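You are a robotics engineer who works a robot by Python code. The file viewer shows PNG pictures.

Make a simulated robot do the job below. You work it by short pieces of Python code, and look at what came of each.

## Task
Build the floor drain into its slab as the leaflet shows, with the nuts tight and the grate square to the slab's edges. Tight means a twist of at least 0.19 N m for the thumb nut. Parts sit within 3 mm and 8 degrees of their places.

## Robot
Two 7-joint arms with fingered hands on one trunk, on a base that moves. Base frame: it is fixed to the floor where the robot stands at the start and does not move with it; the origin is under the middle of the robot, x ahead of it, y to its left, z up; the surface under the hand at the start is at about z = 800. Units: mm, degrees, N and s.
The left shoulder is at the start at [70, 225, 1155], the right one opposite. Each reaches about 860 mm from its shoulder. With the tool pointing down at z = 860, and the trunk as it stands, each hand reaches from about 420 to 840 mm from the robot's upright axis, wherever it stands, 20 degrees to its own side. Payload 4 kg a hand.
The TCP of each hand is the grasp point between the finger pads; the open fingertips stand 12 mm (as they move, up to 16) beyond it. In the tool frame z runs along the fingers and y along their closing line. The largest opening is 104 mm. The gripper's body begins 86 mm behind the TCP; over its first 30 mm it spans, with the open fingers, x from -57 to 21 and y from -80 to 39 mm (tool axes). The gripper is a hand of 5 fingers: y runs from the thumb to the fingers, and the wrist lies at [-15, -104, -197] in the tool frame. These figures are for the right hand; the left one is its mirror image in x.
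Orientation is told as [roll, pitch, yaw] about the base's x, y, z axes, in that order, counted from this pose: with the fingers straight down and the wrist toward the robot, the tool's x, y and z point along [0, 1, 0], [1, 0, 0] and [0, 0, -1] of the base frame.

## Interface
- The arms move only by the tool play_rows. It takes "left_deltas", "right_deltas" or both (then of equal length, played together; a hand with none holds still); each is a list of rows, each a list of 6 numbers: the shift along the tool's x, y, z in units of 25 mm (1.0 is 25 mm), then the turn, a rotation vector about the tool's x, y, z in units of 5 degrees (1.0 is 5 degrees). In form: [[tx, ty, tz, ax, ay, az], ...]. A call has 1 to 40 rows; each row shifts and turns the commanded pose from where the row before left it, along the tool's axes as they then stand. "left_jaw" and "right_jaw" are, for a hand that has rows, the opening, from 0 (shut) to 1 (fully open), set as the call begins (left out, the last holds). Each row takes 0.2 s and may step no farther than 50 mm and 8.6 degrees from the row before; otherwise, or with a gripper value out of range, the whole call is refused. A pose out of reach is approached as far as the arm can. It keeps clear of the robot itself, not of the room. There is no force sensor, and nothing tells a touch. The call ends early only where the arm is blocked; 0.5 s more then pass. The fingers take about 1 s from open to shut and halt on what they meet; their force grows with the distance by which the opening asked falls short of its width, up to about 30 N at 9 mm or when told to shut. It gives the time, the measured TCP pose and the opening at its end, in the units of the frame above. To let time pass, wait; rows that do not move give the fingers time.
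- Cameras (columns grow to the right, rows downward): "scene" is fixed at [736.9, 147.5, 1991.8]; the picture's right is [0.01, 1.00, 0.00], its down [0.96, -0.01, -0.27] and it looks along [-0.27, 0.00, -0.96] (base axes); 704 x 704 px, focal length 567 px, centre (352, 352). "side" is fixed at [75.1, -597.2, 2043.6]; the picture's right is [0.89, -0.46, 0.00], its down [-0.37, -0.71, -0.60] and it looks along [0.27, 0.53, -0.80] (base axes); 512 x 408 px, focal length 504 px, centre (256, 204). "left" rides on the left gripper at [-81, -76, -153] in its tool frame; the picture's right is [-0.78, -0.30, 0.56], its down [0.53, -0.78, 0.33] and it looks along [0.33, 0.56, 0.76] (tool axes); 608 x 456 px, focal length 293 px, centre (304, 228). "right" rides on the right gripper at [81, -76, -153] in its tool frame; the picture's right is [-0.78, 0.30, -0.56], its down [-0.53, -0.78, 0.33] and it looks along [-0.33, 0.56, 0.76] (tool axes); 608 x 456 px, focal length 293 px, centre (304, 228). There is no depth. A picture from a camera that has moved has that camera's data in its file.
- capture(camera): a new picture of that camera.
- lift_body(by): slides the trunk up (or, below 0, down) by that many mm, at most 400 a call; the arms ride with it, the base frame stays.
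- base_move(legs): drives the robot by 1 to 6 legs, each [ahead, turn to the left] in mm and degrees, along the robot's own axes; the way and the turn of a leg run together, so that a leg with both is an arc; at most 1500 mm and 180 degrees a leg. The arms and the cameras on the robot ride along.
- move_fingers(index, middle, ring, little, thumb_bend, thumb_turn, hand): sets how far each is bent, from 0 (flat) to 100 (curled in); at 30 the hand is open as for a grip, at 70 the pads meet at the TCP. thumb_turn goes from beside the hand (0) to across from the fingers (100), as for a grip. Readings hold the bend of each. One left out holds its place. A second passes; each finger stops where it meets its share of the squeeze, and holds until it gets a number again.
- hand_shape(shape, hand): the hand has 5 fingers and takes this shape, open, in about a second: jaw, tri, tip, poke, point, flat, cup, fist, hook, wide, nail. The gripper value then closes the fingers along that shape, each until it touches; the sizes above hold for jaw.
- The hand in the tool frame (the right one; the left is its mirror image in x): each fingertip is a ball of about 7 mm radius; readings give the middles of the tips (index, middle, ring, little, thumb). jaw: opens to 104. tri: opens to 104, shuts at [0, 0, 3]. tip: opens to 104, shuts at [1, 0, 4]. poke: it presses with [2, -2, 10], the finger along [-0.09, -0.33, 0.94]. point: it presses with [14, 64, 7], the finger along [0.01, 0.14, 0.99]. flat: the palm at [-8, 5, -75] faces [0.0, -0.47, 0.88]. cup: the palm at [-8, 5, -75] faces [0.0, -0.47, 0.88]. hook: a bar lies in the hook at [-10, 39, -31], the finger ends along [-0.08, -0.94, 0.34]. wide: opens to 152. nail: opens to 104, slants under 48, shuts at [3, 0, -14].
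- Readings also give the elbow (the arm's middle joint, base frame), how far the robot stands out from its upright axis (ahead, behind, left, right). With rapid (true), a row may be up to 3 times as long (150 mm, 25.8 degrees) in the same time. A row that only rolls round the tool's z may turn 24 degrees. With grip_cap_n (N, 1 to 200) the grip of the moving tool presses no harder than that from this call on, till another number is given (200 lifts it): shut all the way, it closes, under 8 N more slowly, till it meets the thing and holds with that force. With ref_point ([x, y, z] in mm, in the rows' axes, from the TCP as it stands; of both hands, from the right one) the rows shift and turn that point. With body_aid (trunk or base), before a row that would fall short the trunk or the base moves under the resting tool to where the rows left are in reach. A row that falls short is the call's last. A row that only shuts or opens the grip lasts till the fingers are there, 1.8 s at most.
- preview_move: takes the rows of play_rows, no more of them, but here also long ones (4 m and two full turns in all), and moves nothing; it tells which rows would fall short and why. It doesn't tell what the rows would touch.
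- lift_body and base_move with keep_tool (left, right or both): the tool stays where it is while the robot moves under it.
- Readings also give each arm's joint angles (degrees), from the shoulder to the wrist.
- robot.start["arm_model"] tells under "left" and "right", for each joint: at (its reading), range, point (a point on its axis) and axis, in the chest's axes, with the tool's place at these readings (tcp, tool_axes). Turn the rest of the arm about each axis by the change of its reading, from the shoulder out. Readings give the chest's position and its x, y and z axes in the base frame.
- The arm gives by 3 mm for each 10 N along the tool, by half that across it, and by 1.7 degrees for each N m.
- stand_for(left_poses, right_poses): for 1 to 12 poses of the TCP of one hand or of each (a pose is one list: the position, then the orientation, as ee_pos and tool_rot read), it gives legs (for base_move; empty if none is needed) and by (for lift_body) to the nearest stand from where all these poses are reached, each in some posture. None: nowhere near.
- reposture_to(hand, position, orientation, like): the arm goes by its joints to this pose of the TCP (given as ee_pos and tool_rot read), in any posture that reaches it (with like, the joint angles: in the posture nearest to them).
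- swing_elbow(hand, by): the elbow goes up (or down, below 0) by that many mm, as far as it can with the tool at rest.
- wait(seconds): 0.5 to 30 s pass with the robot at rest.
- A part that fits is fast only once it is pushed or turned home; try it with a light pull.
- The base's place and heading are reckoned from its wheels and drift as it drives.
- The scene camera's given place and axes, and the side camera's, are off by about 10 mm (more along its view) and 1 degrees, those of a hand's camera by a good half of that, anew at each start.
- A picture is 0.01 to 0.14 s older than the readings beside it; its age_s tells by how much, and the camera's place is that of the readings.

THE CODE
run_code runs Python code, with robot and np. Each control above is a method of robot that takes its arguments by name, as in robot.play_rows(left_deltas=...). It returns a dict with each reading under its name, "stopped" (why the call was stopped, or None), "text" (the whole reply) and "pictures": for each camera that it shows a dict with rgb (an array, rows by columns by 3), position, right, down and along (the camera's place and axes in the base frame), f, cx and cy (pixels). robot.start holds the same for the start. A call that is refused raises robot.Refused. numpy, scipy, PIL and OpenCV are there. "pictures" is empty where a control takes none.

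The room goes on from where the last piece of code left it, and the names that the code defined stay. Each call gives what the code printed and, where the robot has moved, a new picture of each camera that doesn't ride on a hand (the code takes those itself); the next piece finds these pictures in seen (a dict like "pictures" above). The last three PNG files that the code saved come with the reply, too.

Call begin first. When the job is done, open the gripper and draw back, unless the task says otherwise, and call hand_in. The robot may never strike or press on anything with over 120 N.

Request:
begin()

```text
The code runs in /workdir/runs/start0.
time_s: 0.0
left_ee_pos: [522.2, 241.4, 1133.4]
left_tool_rot: [0.0, 0.0, -0.1]
left_grip_width: 104.0
left_shape: jaw
left_bend: [30.0, 30.0, 30.0, 30.0, 30.0, 97.0]
left_fingertips: [[-5.9, 58.4, 3.3], [10.8, 59.2, 4.2], [28.2, 59.9, -0.3], [43.9, 57.4, -19.2], [-0.4, -59.6, 1.4]]
left_joint angles: [74.4, 42.8, -33.1, 112.2, 59.6, -114.7, 43.7]
left_elbow: [313.9, 439.1, 1109.7]
right_ee_pos: [478.9, -174.0, 1153.0]
right_tool_rot: [0.0, -0.1, 0.0]
right_grip_width: 103.3
right_shape: jaw
right_bend: [30.0, 30.0, 30.0, 30.0, 30.0, 97.0]
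right_fingertips: [[6.7, 58.5, 2.4], [-11.3, 59.0, 4.5], [-28.2, 59.2, 0.7], [-43.2, 57.7, -18.7], [-0.2, -59.2, 1.7]]
right_joint angles: [91.5, 43.2, -51.8, 118.3, -107.6, 111.7, -116.8]
right_elbow: [322.0, -439.6, 1172.5]
trunk travel left (down, up): [-650.0, 290.0]
robot x, y, heading: [0.0, 0.9, 0.1]
stands out: [598.0, 270.0, 522.0, 517.0]
chest position: [0.2, -0.2, 1154.6]
chest axes: [[1.0, 0.0, -0.0002], [0.0, 1.0, 0.0], [0.0002, 0.0, 1.0]]
at 0 s; pictures: scene, side
```

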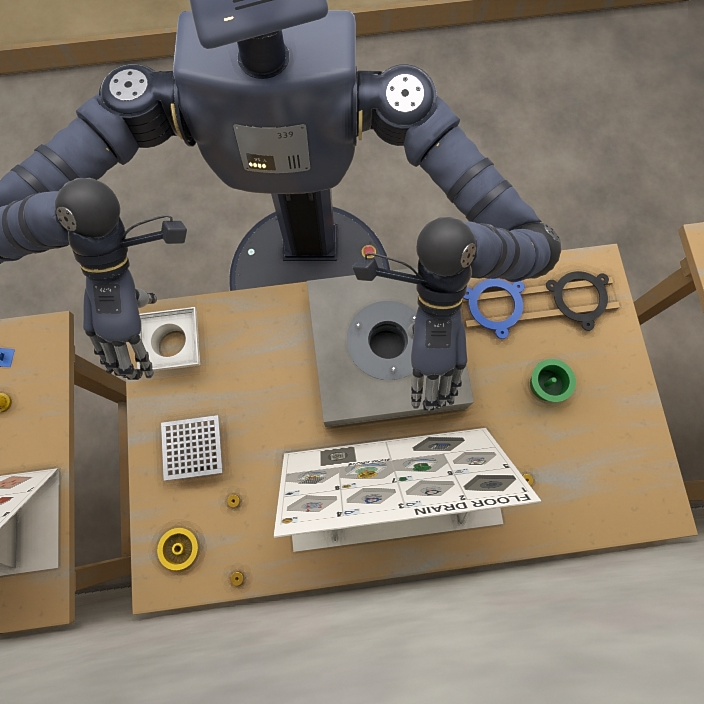

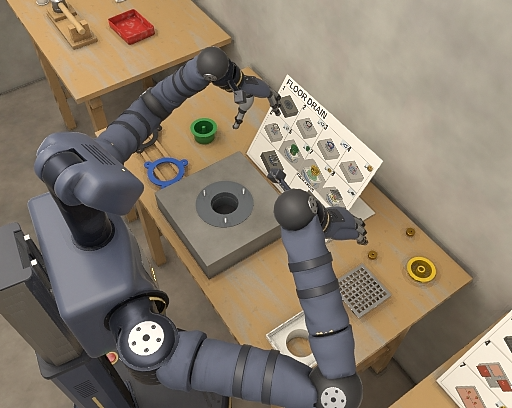

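```python
from PIL import Image
import numpy as np, cv2
def save(p,name,scale=1,crop=None):
    a=p['rgb'] if isinstance(p,dict) else p
    im=Image.fromarray(np.asarray(a).astype(np.uint8))
    if crop: im=im.crop(crop)
    if scale!=1: im=im.resize((int(im.width*scale),int(im.height*scale)),Image.LANCZOS)
    im.save(name)
def cap(c):
    r=robot.capture(camera=c)
    return r['pictures'][c]
L=cap('left');R=cap('right')
save(L,'l.png',2);save(R,'r.png',2)
S=robot.start['pictures']['scene']
save(S,'s.png',4,(255,410,560,560))
print({k:v for k,v in L.items() if k!='rgb'})
print(robot.start.keys())
print(robot.start['arm_model'])
```

```text
{'position': array([ 446.2,  160.4, 1287.4]), 'right': array([-0.2968, -0.7766, -0.5558]), 'down': array([-0.7772,  0.5345, -0.3319]), 'along': array([ 0.5548,  0.3334, -0.7622]), 'f': 293.0, 'cx': 304.0, 'cy': 228.0, 'age_s': 0.032}
dict_keys(['stopped', 'text', 'time_s', 'left_ee_pos', 'left_tool_rot', 'left_grip_width', 'left_shape', 'left_bend', 'left_fingertips', 'left_joint angles', 'left_elbow', 'right_ee_pos', 'right_tool_rot', 'right_grip_width', 'right_shape', 'right_bend', 'right_fingertips', 'right_joint angles', 'right_elbow', 'trunk travel left (down, up)', 'robot x, y, heading', 'stands out', 'chest position', 'chest axes', 'pictures', 'arm_model'])
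{'left': {'at': [74.36, 42.8, -33.13, 112.15, 59.6, -114.66, 43.68], 'range': [[-66.0, 170.0], [-23.0, 147.0], [-147.0, 147.0], [2.0, 144.0], [-164.0, 164.0], [-115.0, 115.0], [-172.0, 172.0]], 'point': [[69.8, 155.0, 0.1], [69.8, 225.0, 0.1], [139.7, 292.2, -19.5], [314.6, 441.2, -51.0], [359.3, 388.5, 22.9], [417.0, 256.1, 176.6], [450.1, 256.1, 132.6]], 'axis': [[0.0, -1.0, 0.0], [0.2695, 0.0, 0.963], [-0.7066, -0.6794, 0.1977], [0.4006, -0.6145, -0.6797], [-0.2737, 0.6276, -0.7288], [-0.5514, -0.7232, -0.4157], [-0.602, 0.0, 0.7985]], 'slides': [False, False, False, False, False, False, False], 'tcp': [521.5, 241.1, -20.7], 'tool_axes': [[-0.0001, 1.0, 0.0], [1.0, 0.0001, 0.0002], [0.0002, 0.0, -1.0]]}, 'right': {'at': [91.53, 43.21, -51.81, 118.34, -107.63, 111.67, -116.84], 'range': [[-66.0, 170.0], [-23.0, 147.0], [-147.0, 147.0], [2.0, 144.0], [-164.0, 164.0], [-115.0, 115.0], [-172.0, 172.0]], 'point': [[69.8, -155.0, 0.1], [69.8, -225.0, 0.1], [141.9, -292.8, 2.0], [320.7, -439.5, 19.2], [349.6, -363.9, 79.9], [373.4, -189.0, 195.2], [406.5, -189.1, 151.3]], 'axis': [[0.0, -1.0, 0.0], [0.027, 0.0, -0.9996], [0.7286, -0.6846, 0.0196], [-0.4443, -0.4506, 0.7743], [0.1129, 0.8292, 0.5474], [-0.7124, 0.4515, -0.5372], [0.602, -0.0001, -0.7985]], 'slides': [False, False, False, False, False, False, False], 'tcp': [477.9, -174.1, -2.0], 'tool_axes': [[0.0, 1.0, -0.0001], [1.0, 0.0, 0.0002], [0.0002, -0.0001, -1.0]]}}
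at 0 s; pictures: l.png, r.png, s.png
```

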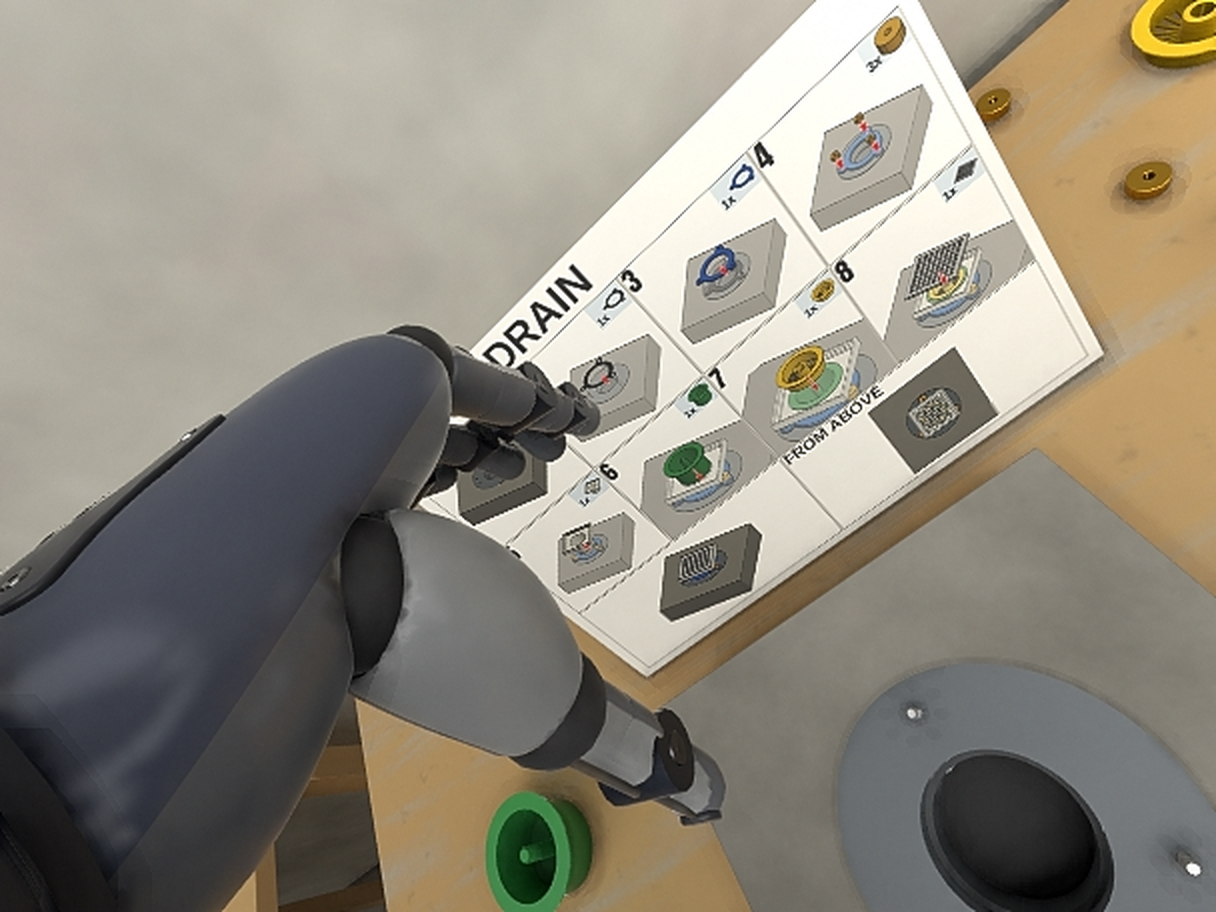

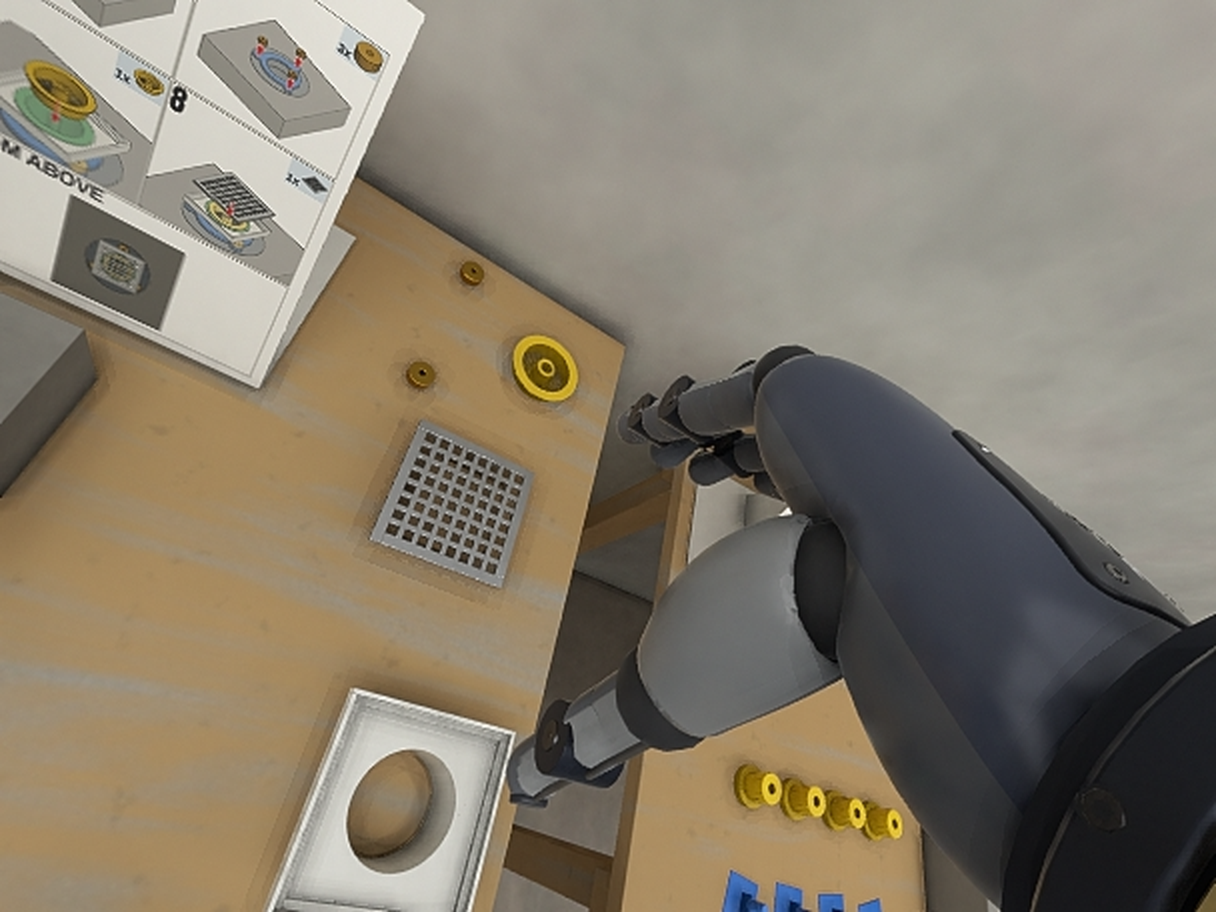

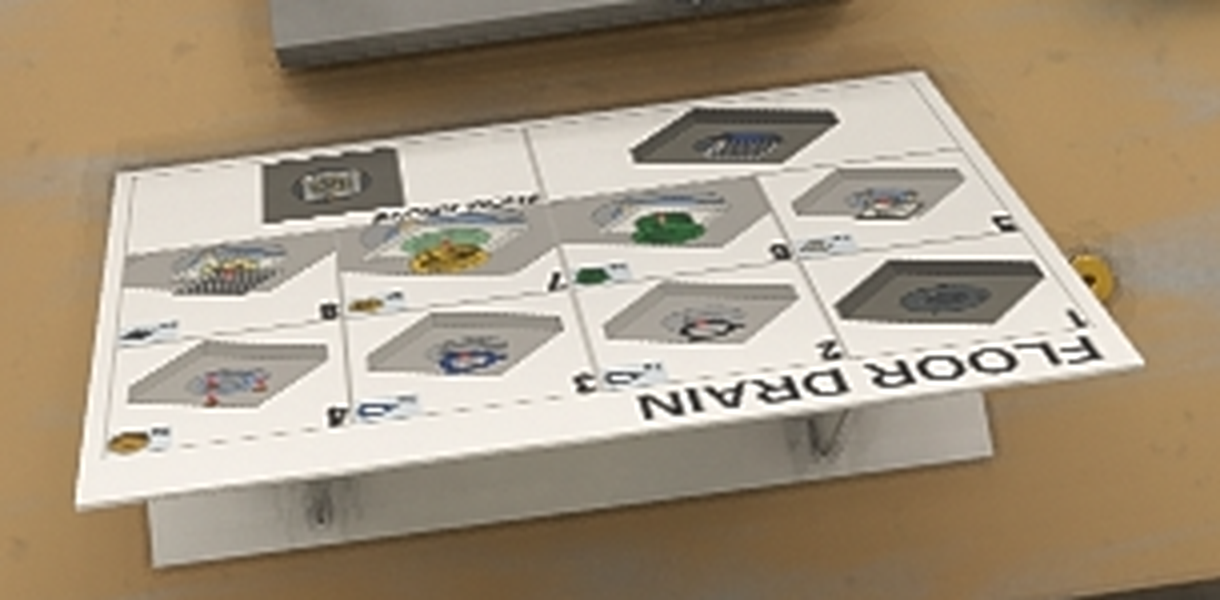

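```python
from scipy.spatial.transform import Rotation as Rot
import time
np.set_printoptions(precision=2,suppress=True,linewidth=150)
R0=np.array([[0,1,0],[1,0,0],[0,0,-1.]]).T
def rpy2R(r): return Rot.from_euler('xyz',r,degrees=True).as_matrix()@R0
def R2rpy(R): return Rot.from_matrix(R@R0.T).as_euler('xyz',degrees=True)
def ray(p,u,v):
    d=np.array(p['along'])+np.array(p['right'])*(u-p['cx'])/p['f']+np.array(p['down'])*(v-p['cy'])/p['f']
    return np.array(p['position'],float),d/np.linalg.norm(d)
def hit(p,u,v,z):
    o,d=ray(p,u,v); return o+d*(z-o[2])/d[2]
def proj(p,X):
    d=np.asarray(X,float)-np.array(p['position'])
    w=d@np.array(p['along'])
    return np.stack([p['cx']+p['f']*(d@np.array(p['right']))/w,p['cy']+p['f']*(d@np.array(p['down']))/w],-1)
def tri(obs):
    A=np.zeros((3,3));b=np.zeros(3)
    for p,u,v in obs:
        o,d=ray(p,u,v);M=np.eye(3)-np.outer(d,d);A+=M;b+=M@o
    X=np.linalg.solve(A,b)
    return X,[np.round(proj(p,X)-[u,v],1) for p,u,v in obs]
SD=robot.start['pictures']['side']
print({k:v for k,v in S.items() if k!='rgb'});print({k:v for k,v in SD.items() if k!='rgb'})
for n,(u,v) in dict(blue=(495,305),black=(580,298),green=(553,381),frame=(168,340),grate=(191,447),yellow=(178,549),n1=(233,500),n2=(237,578),n3=(528,479),t1=(613,245),t2=(697,535),t3=(133,613)).items():
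    print(n,hit(S,u,v,805))
print('hole',tri([(S,388,339),(SD,224,204),(L,508,416)]))
print('leaf top right',tri([(S,274,535),(SD,382,162),(R,212,7)]))
print('leaf bot right',tri([(S,284,452),(R,130,193),(L,551,177)]))
print('leaf bot left',tri([(S,486,428),(L,325,338)]))
print('leaf top left',tri([(S,541,501),(SD,288,74)]))
print('slab far right',tri([(S,324,421),(L,518,225),(R,43,166)]))
```

```text
{'position': array([ 736.9,  147.5, 1991.8]), 'right': array([0.01, 1.  , 0.  ]), 'down': array([ 0.96, -0.01, -0.27]), 'along': array([-0.27,  0.  , -0.96]), 'f': 566.7, 'cx': 352.0, 'cy': 352.0, 'age_s': 0.044}
{'position': array([  75.1, -597.2, 2043.6]), 'right': array([ 0.89, -0.46,  0.  ]), 'down': array([-0.37, -0.71, -0.6 ]), 'along': array([ 0.27,  0.53, -0.8 ]), 'f': 504.4, 'cx': 256.0, 'cy': 204.0, 'age_s': 0.047}
blue [296.11 469.2  805.  ]
black [280.82 660.5  805.  ]
green [470.3  580.51 805.  ]
frame [ 372.48 -252.72  805.  ]
grate [ 605.3  -186.12  805.  ]
yellow [ 805.76 -197.85  805.  ]
n1 [712.52 -93.54 805.  ]
n2 [860.28 -78.35 805.  ]
n3 [675.2  508.14 805.  ]
t1 [151.44 751.43 805.  ]
t2 [786.67 835.24 805.  ]
t3 [ 921.84 -275.63  805.  ]
hole (array([395.89, 214.59, 879.08]), [array([-4.5, -0.2]), array([2.4, 0.6]), array([-9.8,  9.9])])
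leaf top right (array([ 768.38,   23.89, 1062.93]), [array([-1. , -1.9]), array([ 2.7, -0. ]), array([-5.4, -1.9])])
leaf bot right (array([619.38,   0.51, 821.33]), [array([-4.3,  0.4]), array([-2.8, -1.9]), array([-2.7,  2.9])])
leaf bot left (array([572.63, 426.6 , 787.1 ]), [array([-3.2,  2.4]), array([-2.7,  3.9])])
leaf top left (array([ 722.05,  449.37, 1058.61]), [array([ 0.4, -0.5]), array([0.3, 0.1])])
slab far right (array([566.11,  82.75, 877.09]), [array([-5.4,  1. ]), array([-4.4,  4.2]), array([-4.3, -2.5])])
at 0 s; pictures: none, as the robot has not moved
```

```python
last=dict(robot.start)
cmd={}
def upd(r):
    global last
    last=r
    return r
def meas(h): return np.array(last[h+'_ee_pos'],float), rpy2R(last[h+'_tool_rot'])
def sync(h): cmd[h]=meas(h)
sync('left');sync('right')
def rows_to(p0,Ra,p1,Rb,step=25,ang=6,n=None):
    rv=Rot.from_matrix(Ra.T@Rb).as_rotvec()
    a=np.degrees(np.linalg.norm(rv)); d=np.linalg.norm(p1-p0)
    if n is None: n=max(1,int(np.ceil(max(d/step,a/ang)-1e-9)))
    rows=[];R=Ra.copy();dR=Rot.from_rotvec(rv/n).as_matrix()
    for i in range(n):
        t=R.T@((p1-p0)/n)/25
        rows.append([float(x) for x in list(t)+list(np.degrees(rv/n)/5)])
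        R=R@dR
    return rows
def status(h):
    p,R=meas(h);pc,Rc=cmd[h]
    e=np.degrees(Rot.from_matrix(R@Rc.T).as_rotvec())
    print(h,'t=%.1f'%last['time_s'],'pos',p,'rot',last[h+'_tool_rot'],'err',p-pc,e,'w',last[h+'_grip_width'],'stop',last.get('stopped'))
def play(h,rows,jaw=None,**kw):
    for i in range(0,len(rows),40):
        a={h+'_deltas':rows[i:i+40]}
        if jaw is not None: a[h+'_jaw']=float(jaw)
        r=upd(robot.play_rows(**a,**kw))
        if r['stopped']: 
            print('STOPPED',r['stopped']);return r
    return r
def asR(R):
    R=np.asarray(R,float)
    return R if R.shape==(3,3) else rpy2R(R)
def path_rows(h,wps,step=25,ang=6):
    p,R=cmd[h];rows=[]
    for p1,R1 in wps:
        p1=p if p1 is None else np.array(p1,float); R1=R if R1 is None else asR(R1)
        rows+=rows_to(p,R,p1,R1,step,ang);p,R=p1,R1
    return rows,p,R
def path(h,wps,step=25,ang=6,jaw=None,quiet=False,**kw):
    rows,p,R=path_rows(h,wps,step,ang)
    r=play(h,rows,jaw,**kw)
    cmd[h]=(p,R)
    if not quiet or r['stopped']: status(h)
    if r['stopped']:
        sync(h); raise RuntimeError('stopped: '+str(r['stopped']))
    return r
def move(h,p=None,R=None,**kw): return path(h,[(p,R)],**kw)
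def rel(h,d,**kw): return move(h,cmd[h][0]+np.array(d,float),None,**kw)
def prev(h,wps,step=25,ang=6):
    rows,p,R=path_rows(h,wps,step,ang)
    if len(rows)>40: rows,p,R=path_rows(h,wps,step*len(rows)/30,ang*len(rows)/30)
    r=robot.preview_move(**{h+'_deltas':rows})
    print(r['text']);return r
CAM={'left':(np.array([-81,-76,-153.]),np.array([[-0.78,-0.30,0.56],[0.53,-0.78,0.33],[0.33,0.56,0.76]]).T),
     'right':(np.array([81,-76,-153.]),np.array([[-0.78,0.30,-0.56],[-0.53,-0.78,0.33],[-0.33,0.56,0.76]]).T)}
for h,P in (('left',L),('right',R)):
    p,Rm=meas(h)
    print(Rm.T@(P['position']-p), (Rm.T@np.array([P['right'],P['down'],P['along']]).T).T)
    CAM[h]=(CAM[h][0],Rot.from_matrix(Rm.T@np.array([P['right'],P['down'],P['along']]).T).as_matrix())
r=prev('left',[([520,330,1090],[0,-20,-10])])
print(r.keys())
```

```text
[ -81.13  -75.86 -154.  ] [[-0.78 -0.3   0.56]
 [ 0.53 -0.78  0.33]
 [ 0.33  0.55  0.76]]
[  81.7   -77.33 -152.84] [[-0.78  0.3  -0.56]
 [-0.54 -0.78  0.33]
 [-0.33  0.55  0.76]]
every row is in reach
left fingertips at the last pose, as now bent (base frame): [[573.0, 314.0, 1108.0], [577.0, 331.0, 1107.0], [580.0, 348.0, 1111.0], [573.0, 364.0, 1128.0], [465.0, 339.0, 1069.0]]
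dict_keys(['stopped', 'text', 'every row is in reach', 'left fingertips at the last pose, as now bent (base frame)', 'pictures'])
at 0 s; pictures: scene, side
```

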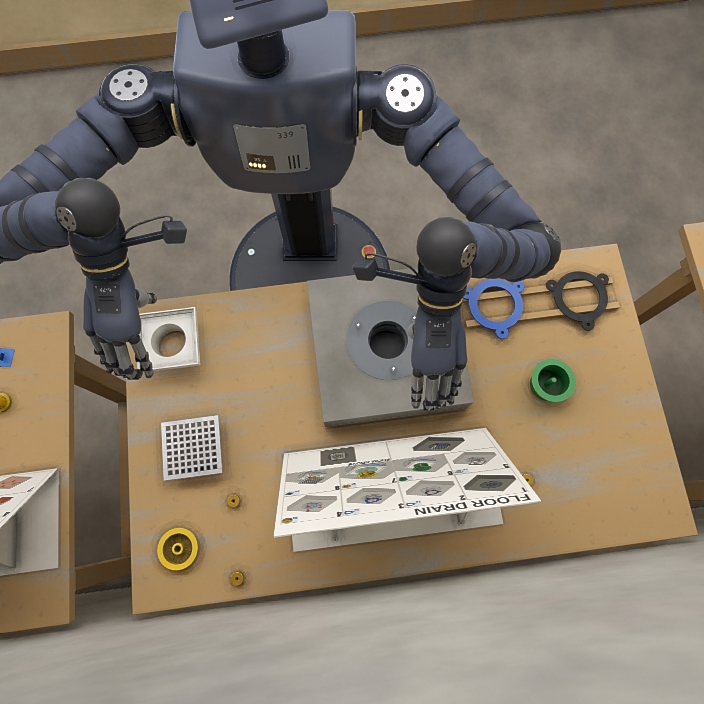

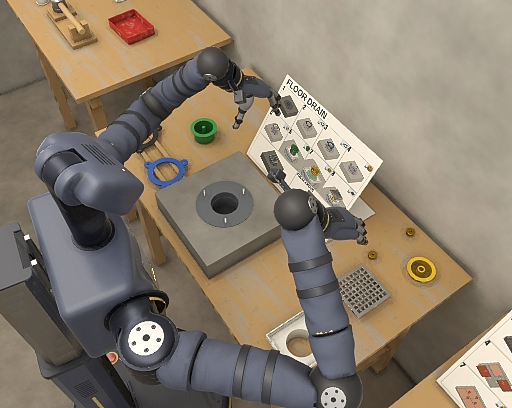

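```python
def rect(P,o,ex,ey,w,h,s):
    uu,vv=np.meshgrid(np.arange(int(w*s))/s,np.arange(int(h*s))/s)
    X=np.array(o,float)+uu[...,None]*np.array(ex)+vv[...,None]*np.array(ey)
    m=proj(P,X).astype(np.float32)
    return cv2.remap(np.asarray(P['rgb']).astype(np.uint8),m[...,0],m[...,1],cv2.INTER_CUBIC)
tl=np.array([722,449,1061.]);tr=np.array([768,24,1061.]);br=np.array([619,0,812.])
ex=(tr-tl)/np.linalg.norm(tr-tl);ey=(br-tr);ey-=ex*(ey@ex);ey/=np.linalg.norm(ey)
move('left',[545,420,1020],[0,0,0])
A=cap('left');save(rect(A,tl-10*ex-10*ey,ex,ey,450,320,3),'a.png')
move('left',[570,280,1010],[0,0,0])
B=cap('left');save(rect(B,tl-10*ex-10*ey,ex,ey,450,320,3),'b.png');save(B,'c.png',2)
```

```text
left t=2.3 pos [ 542.5  418.6 1022.1] rot [-0.1, 0.0, -0.1] err [-2.5 -1.4  2.1] [-0.1  0.  -0.1] w 104.0 stop None
left t=4.0 pos [ 567.6  280.1 1010.8] rot [0.1, 0.0, -0.1] err [-2.4  0.1  0.8] [ 0.1 -0.  -0.1] w 104.0 stop None
at 4 s; pictures: scene, side, a.png, b.png, c.png
```

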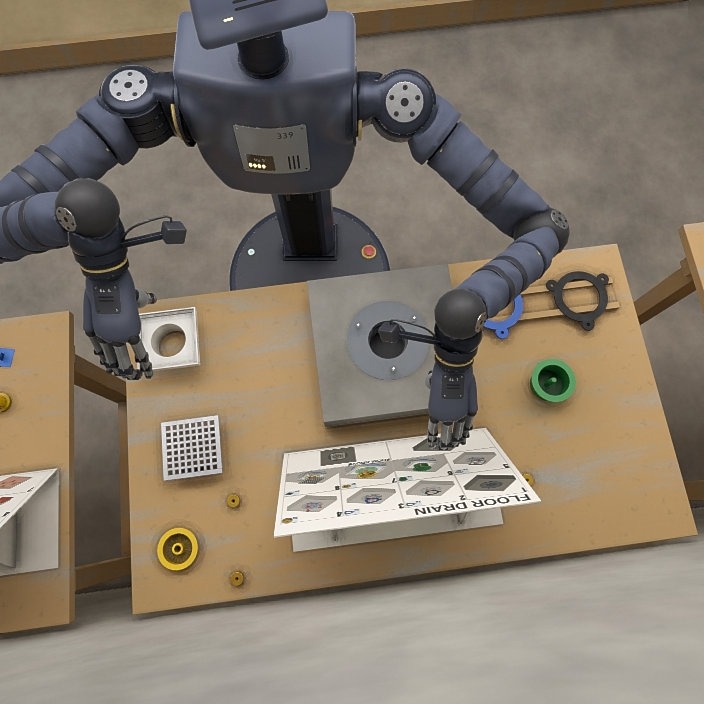

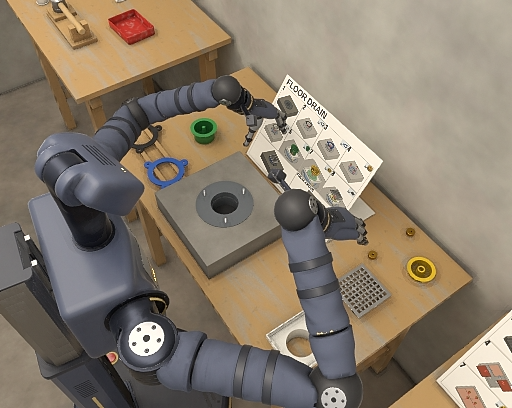

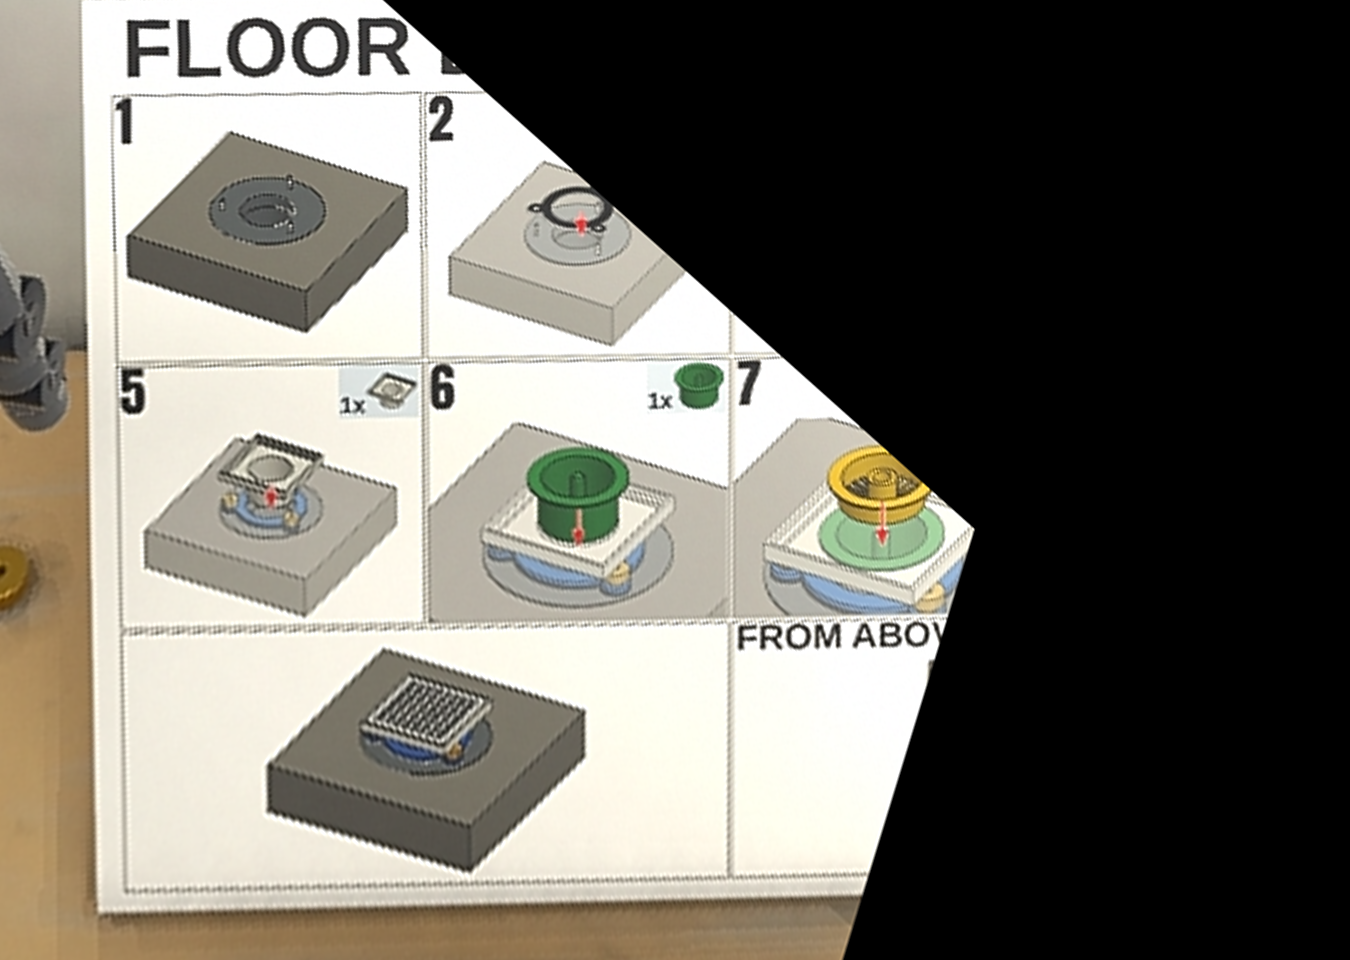

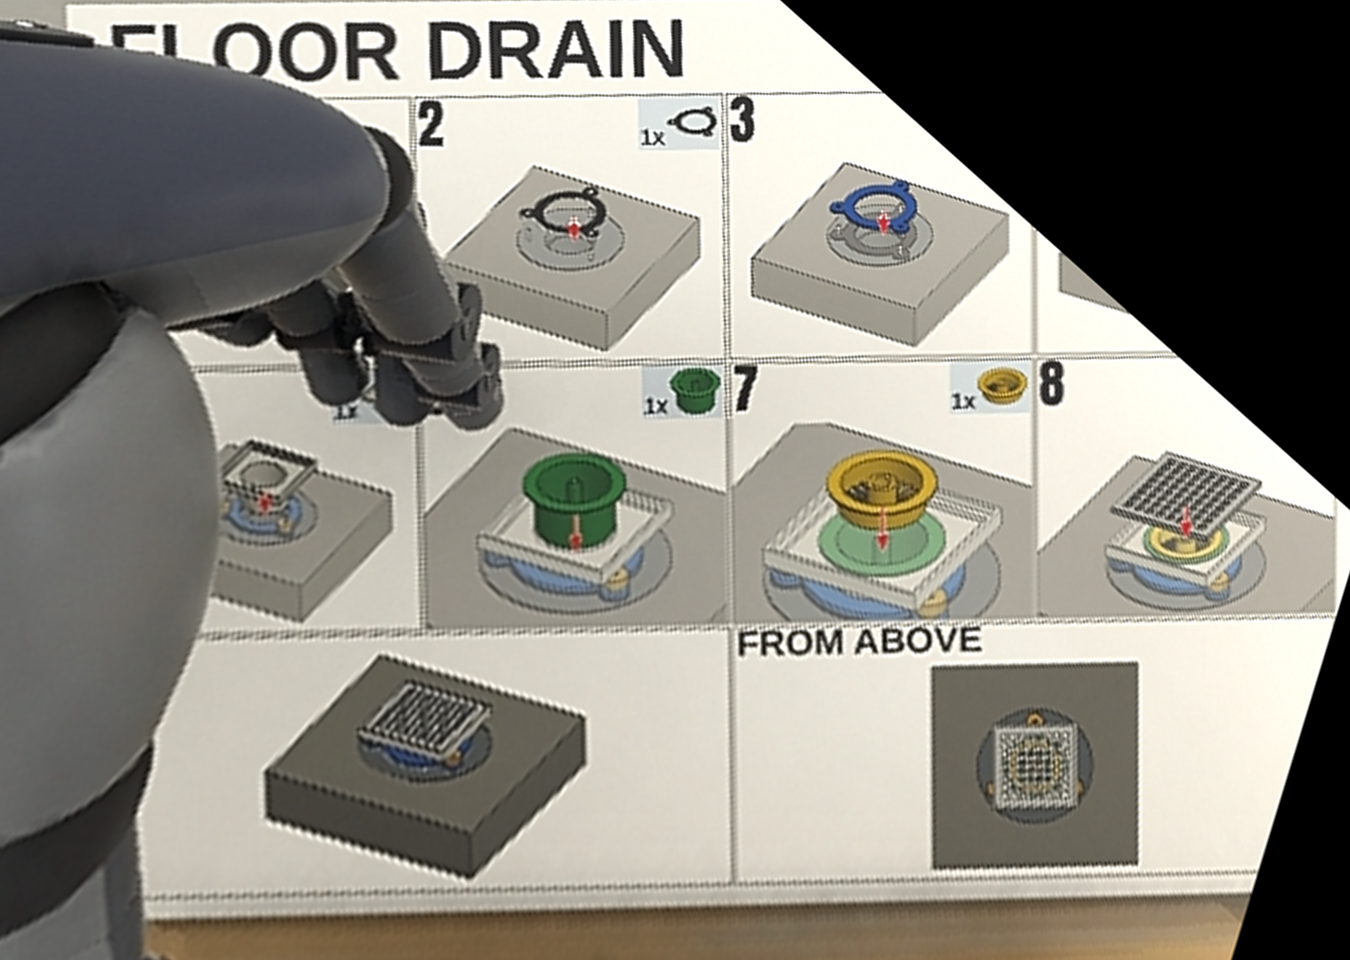

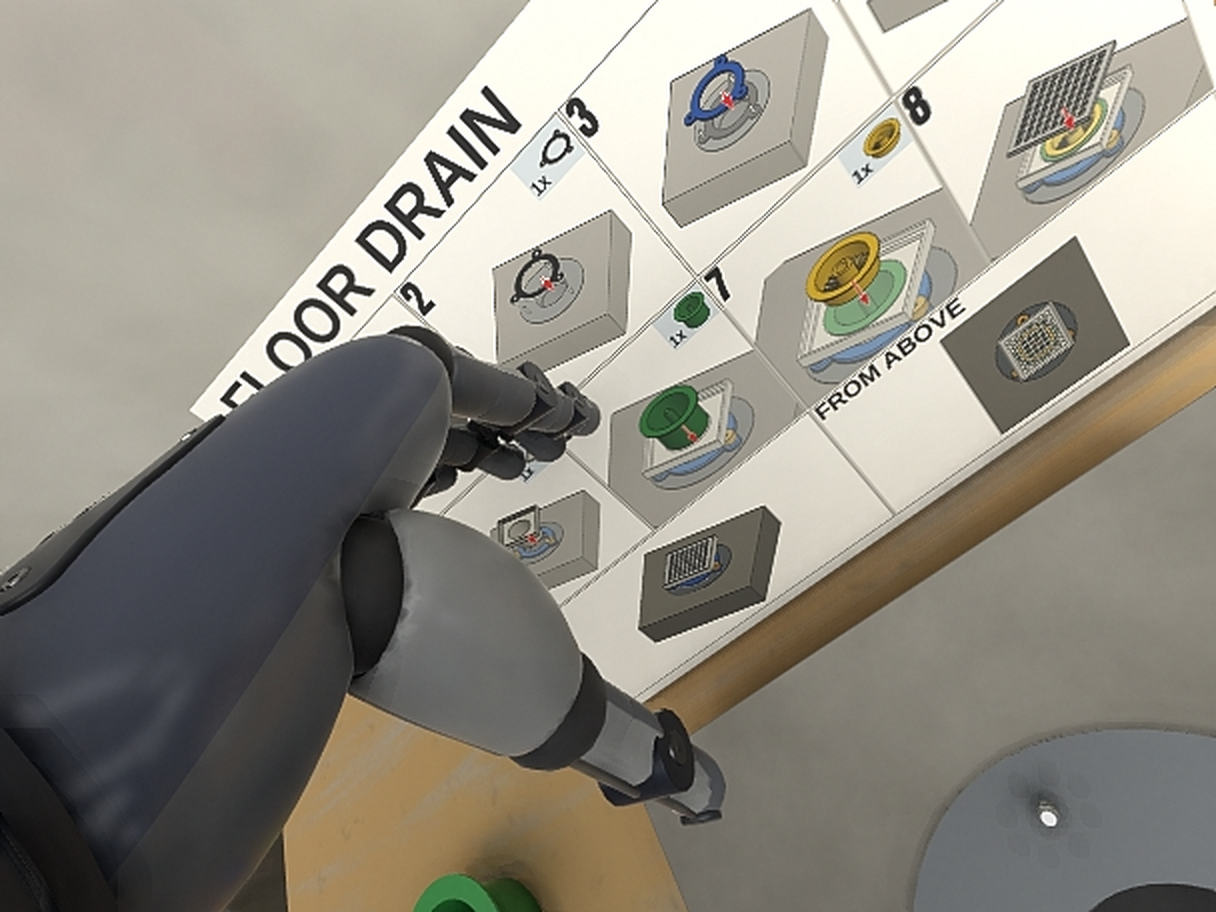

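```python
def shot(h):
    r=upd(robot.capture(camera=h)) if False else robot.capture(camera=h)
    P=dict(r['pictures'][h]);P['h']=h
    if h in('left','right'):
        src=r if (h+'_ee_pos') in r else last
        P['tp']=np.array(src[h+'_ee_pos'],float);P['tR']=rpy2R(src[h+'_tool_rot']);P['tips']=src.get(h+'_fingertips')
        P['keys']=list(r.keys())
    return P
calL=[]
poses=[([450,290,1010],[0,0,0]),([440,250,960],[0,0,0]),([400,300,980],[0,0,35]),([470,260,990],[0,0,-35]),([420,330,1060],[0,0,20]),([500,240,1000],[0,15,-60])]
for p,r in poses:
    prev('left',[(p,r)])
```

```text
every row is in reach
left fingertips at the last pose, as now bent (base frame): [[507.0, 284.0, 1008.0], [508.0, 301.0, 1007.0], [509.0, 318.0, 1011.0], [506.0, 333.0, 1030.0], [390.0, 289.0, 1009.0]]
every row is in reach
left fingertips at the last pose, as now bent (base frame): [[497.0, 244.0, 958.0], [498.0, 261.0, 957.0], [499.0, 278.0, 961.0], [496.0, 293.0, 980.0], [380.0, 249.0, 959.0]]
every row is in reach
left fingertips at the last pose, as now bent (base frame): [[450.0, 328.0, 977.0], [441.0, 342.0, 976.0], [433.0, 357.0, 980.0], [421.0, 367.0, 999.0], [351.0, 265.0, 978.0]]
every row is in reach
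left fingertips at the last pose, as now bent (base frame): [[514.0, 221.0, 988.0], [524.0, 235.0, 987.0], [535.0, 248.0, 991.0], [541.0, 262.0, 1010.0], [421.0, 293.0, 989.0]]
every row is in reach
left fingertips at the last pose, as now bent (base frame): [[476.0, 344.0, 1057.0], [471.0, 360.0, 1056.0], [466.0, 376.0, 1060.0], [458.0, 389.0, 1079.0], [364.0, 309.0, 1058.0]]
every row is in reach
left fingertips at the last pose, as now bent (base frame): [[522.0, 189.0, 983.0], [537.0, 197.0, 981.0], [553.0, 204.0, 985.0], [567.0, 209.0, 1004.0], [471.0, 289.0, 1014.0]]
at 4 s; pictures: scene, side
```

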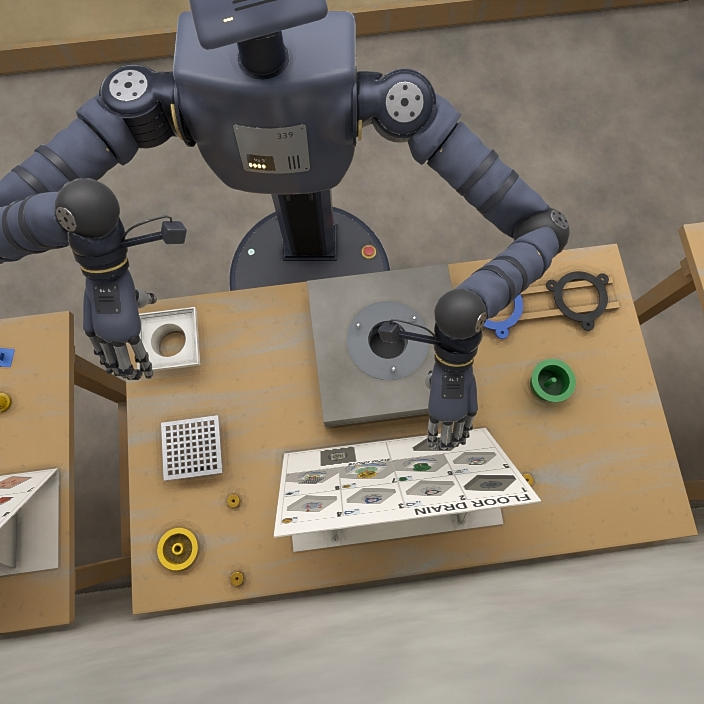

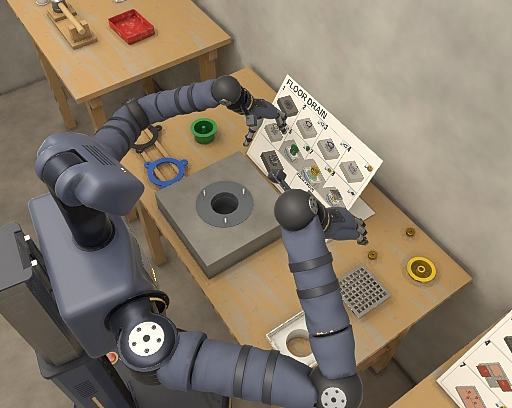

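```python
def sheet(ims,name,cols=3,scale=1):
    ims=[np.asarray(i['rgb'] if isinstance(i,dict) else i).astype(np.uint8) for i in ims]
    h=max(i.shape[0] for i in ims);w=max(i.shape[1] for i in ims)
    rows=(len(ims)+cols-1)//cols
    o=np.zeros((rows*h,cols*w,3),np.uint8)
    for k,i in enumerate(ims): o[k//cols*h:k//cols*h+i.shape[0],k%cols*w:k%cols*w+i.shape[1]]=i
    save(o,name,scale)
poses=[([450,290,1010],[0,0,0]),([400,270,950],[0,0,0]),([350,290,980],[0,0,30]),([440,260,970],[0,0,-35]),([360,310,1060],[0,0,10]),([470,220,980],[0,0,-70])]
for p,r in poses:
    move('left',p,r); calL.append(shot('left'))
print(calL[0]['keys'])
sheet(calL,'a.png',3)
```

```text
left t=5.5 pos [ 448.7  289.7 1010.5] rot [0.0, -0.1, -0.1] err [-1.3 -0.3  0.5] [-0.  -0.1 -0.1] w 104.0 stop None
left t=6.8 pos [402.8 270.4 953.5] rot [0.0, -0.1, -0.1] err [2.8 0.4 3.5] [-0.  -0.1 -0.1] w 104.0 stop None
left t=7.5 pos [402.9 271.2 954.7] rot [0.0, 0.0, 0.8] err [ 52.9 -18.8 -25.3] [  0.    0.  -29.2] w 104.0 stop None
left t=10.1 pos [468.5 200.6 944.9] rot [-0.2, 0.0, -64.1] err [ 28.5 -59.4 -25.1] [ -0.13   0.15 -29.1 ] w 104.0 stop None
left t=12.1 pos [ 421.9  283.8 1034.4] rot [-0.2, -0.2, -19.4] err [ 61.9 -26.2 -25.6] [ -0.22  -0.18 -29.4 ] w 104.0 stop None
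left t=15.4 pos [473.4 151.8 954.8] rot [-0.4, -0.1, -99.0] err [  3.4 -68.2 -25.2] [ -0.14   0.39 -29.  ] w 104.0 stop None
['stopped', 'text', 'taken', 'pictures']
at 15 s; pictures: scene, side, a.png
```

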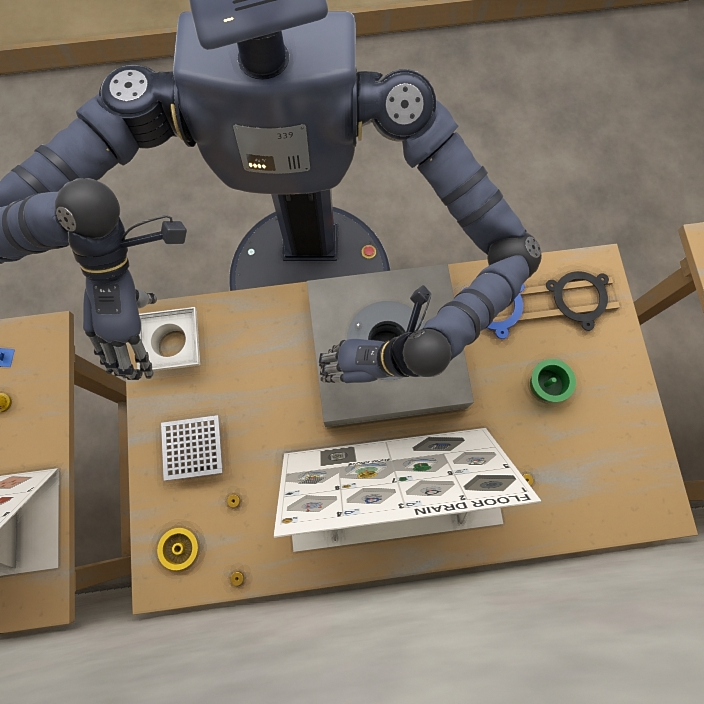

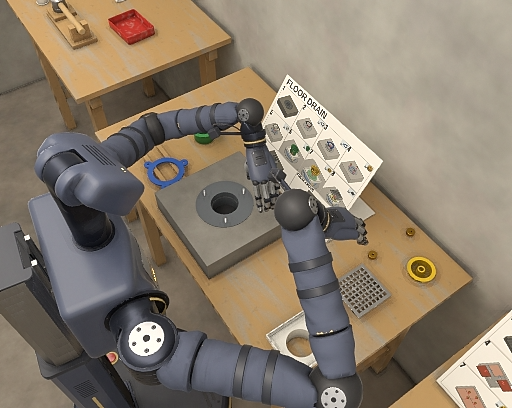

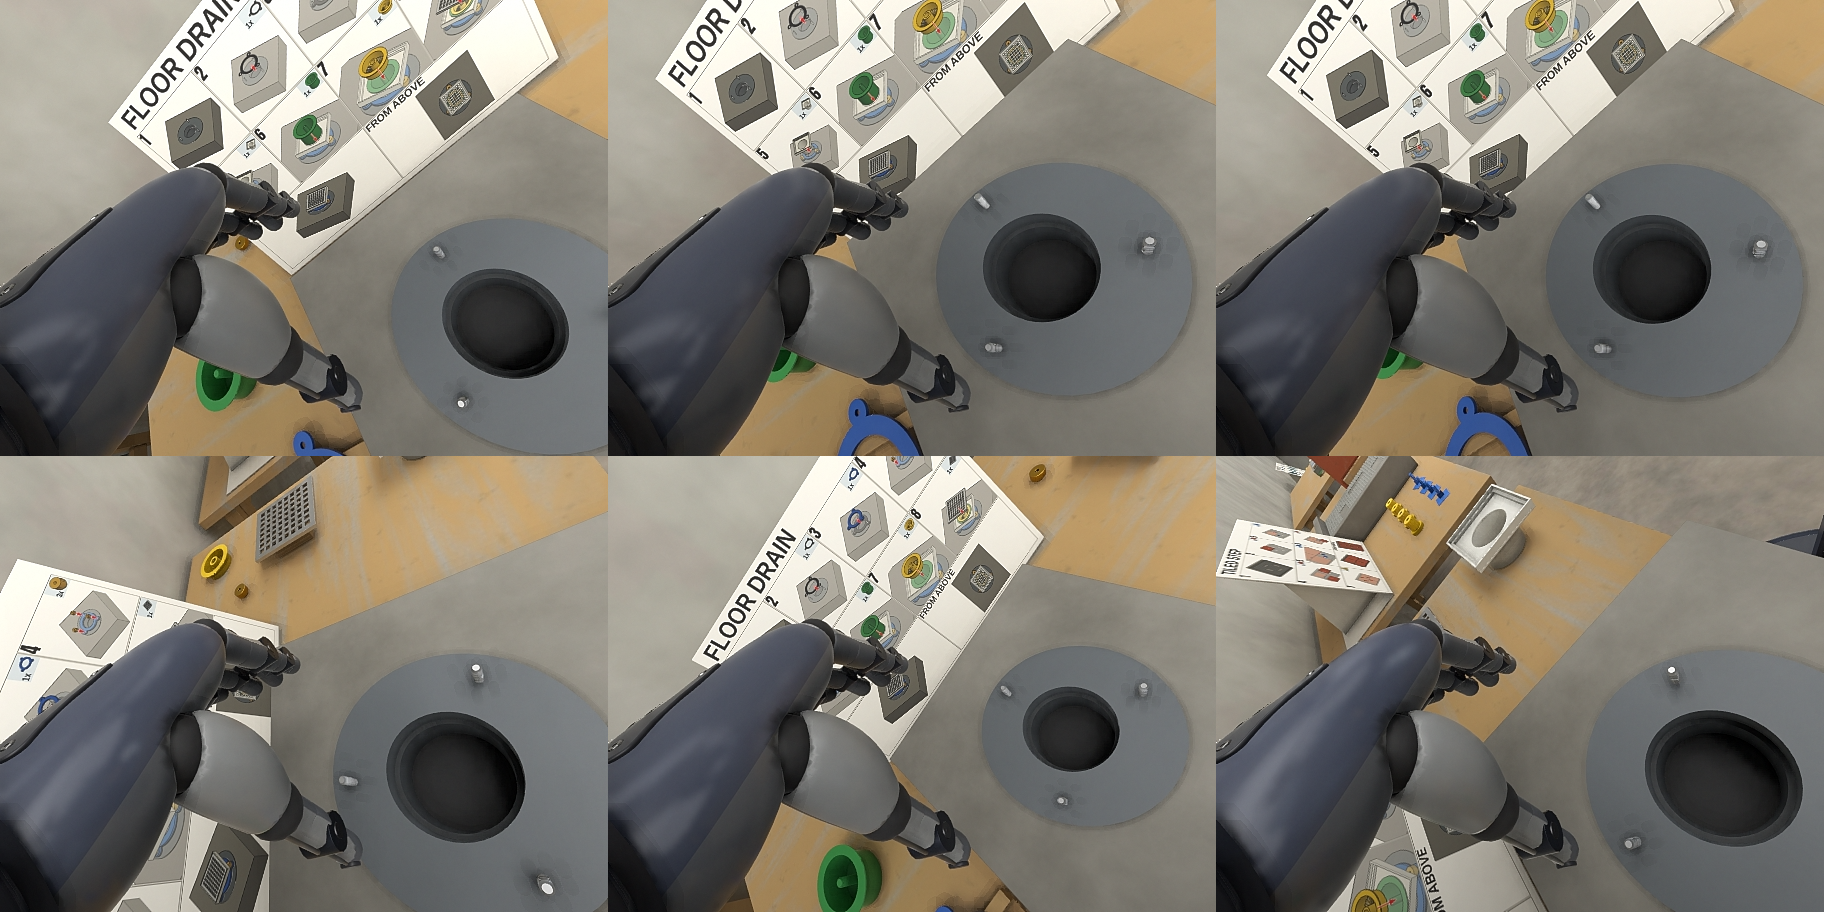

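```python
print(last['text'])
sync('left')
def path(h,wps,step=25,ang=6,jaw=None,quiet=False,check=True,tol=(5,2.5),**kw):
    rows,p,R=path_rows(h,wps,step,ang)
    if check:
        rr=rows if len(rows)<=40 else path_rows(h,wps,step*len(rows)/30,ang*len(rows)/30)[0]
        t=robot.preview_move(**{h+'_deltas':rr})['text']
        if 'every row is in reach' not in t: raise RuntimeError('preview: '+t)
    r=play(h,rows,jaw,**kw)
    cmd[h]=(p,R)
    pm,Rm=meas(h)
    bad=np.linalg.norm(pm-p)>tol[0] or np.degrees(Rot.from_matrix(Rm@R.T).magnitude())>tol[1]
    if not quiet or r['stopped'] or bad: status(h)
    if r['stopped'] or bad:
        print(r['text'][:400]);sync(h); raise RuntimeError('stopped/off: '+str(r['stopped']))
    return r
AM=robot.start['arm_model']
def fk(h,q,full=False):
    m=AM[h];T=np.eye(4);Ts=[]
    for i in range(7):
        a=np.array(m['axis'][i]);a=a/np.linalg.norm(a);pt=np.array(m['point'][i])
        Ts.append((T[:3,:3]@pt+T[:3,3],T[:3,:3]@a))
        Rr=Rot.from_rotvec(a*np.radians(q[i]-m['at'][i])).as_matrix()
        M=np.eye(4);M[:3,:3]=Rr;M[:3,3]=pt-Rr@pt;T=T@M
    p=T[:3,:3]@np.array(m['tcp'])+T[:3,3];R=T[:3,:3]@np.array(m['tool_axes']).T
    return (p,R,Ts) if full else (p,R)
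p,Rm=fk('left',last['left_joint angles']);print(p+last['chest position'],R2rpy(Rm))
```

```text
time_s: 15.4
left_ee_pos: [473.4, 151.8, 954.8]
left_tool_rot: [-0.4, -0.1, -99.0]
left_grip_width: 104.0
left_shape: jaw
left_bend: [30.0, 30.0, 30.0, 30.0, 30.0, 97.0]
left_fingertips: [[-5.9, 58.4, 3.3], [10.8, 59.2, 4.2], [28.2, 59.9, -0.3], [43.9, 57.4, -19.2], [-0.4, -59.6, 1.4]]
left_joint angles: [56.5, 42.1, -43.2, 101.2, 98.3, -91.9, -47.6]
left_elbow: [287.4, 436.8, 1026.9]
right_ee_pos: [479.2, -174.1, 1152.8]
right_tool_rot: [0.0, -0.1, 0.0]
right_grip_width: 103.3
right_shape: jaw
right_bend: [30.0, 30.0, 30.0, 30.0, 30.0, 97.0]
right_fingertips: [[6.7, 58.5, 2.4], [-11.3, 59.0, 4.5], [-28.2, 59.2, 0.7], [-43.2, 57.7, -18.7], [-0.2, -59.2, 1.7]]
right_joint angles: [91.7, 43.1, -51.8, 118.2, -107.6, 111.7, -116.9]
right_elbow: [322.0, -439.6, 1172.5]
left joints allow a turn about the tool's z of: [140.0, -220.0]
trunk travel left (down, up): [-650.0, 290.0]
robot x, y, heading: [0.0, 0.9, 0.1]
stands out: [562.0, 270.0, 517.0, 516.0]
chest position: [0.4, -0.5, 1154.1]
chest axes: [[1.0, 0.0, -0.0003], [0.0, 1.0, 0.0001], [0.0003, -0.0001, 1.0]]
[473.8  150.91 955.1 ] [ -0.43  -0.11 -99.12]
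at 15 s; pictures: none, as the robot has not moved
```

```python
def crop(P,u,v,r=20,s=8,grid=True,marks=None):
    a=np.asarray(P['rgb'] if isinstance(P,dict) else P).astype(np.uint8)
    u0=int(round(u))-r;v0=int(round(v))-r
    M=np.array([[s,0,-(u0)*s+ (s-1)/2],[0,s,-(v0)*s+(s-1)/2]],float)
    o=cv2.warpAffine(a,M,(2*r*s,2*r*s),flags=cv2.INTER_CUBIC)
    # pixel i covers coordinates [i,i+1]
    if grid:
        g=10 if r<=40 else (20 if r<=100 else 50)
        for x in range((u0//g+1)*g,u0+2*r,g):
            X=(x-u0)*s;cv2.line(o,(X,0),(X,8),(255,255,0),1);cv2.putText(o,str(x),(X-12,20),0,0.4,(255,255,0),1)
        for y in range((v0//g+1)*g,v0+2*r,g):
            Y=(y-v0)*s;cv2.line(o,(0,Y),(8,Y),(255,255,0),1);cv2.putText(o,str(y),(9,Y+4),0,0.4,(255,255,0),1)
    if marks is not None:
        for m in np.atleast_2d(marks):
            cv2.circle(o,(int((m[0]-u0)*s),int((m[1]-v0)*s)),1,(255,0,0),-1)
    return o
st={0:dict(far=(437,251),left=(462,403)),1:dict(far=(372,200),right=(541,242),left=(383,347)),3:dict(far=(345,324),right=(476,213),left=(546,431)),4:dict(far=(396,233),right=(535,232),left=(453,345)),5:dict(far=(415,387),right=(455,214))}
ims=[]
for k,d in st.items():
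    for n,(u,v) in d.items(): ims.append(crop(calL[k],u,v,18,8))
sheet(ims,'a.png',5)
```

```text
at 15 s; pictures: a.png
```

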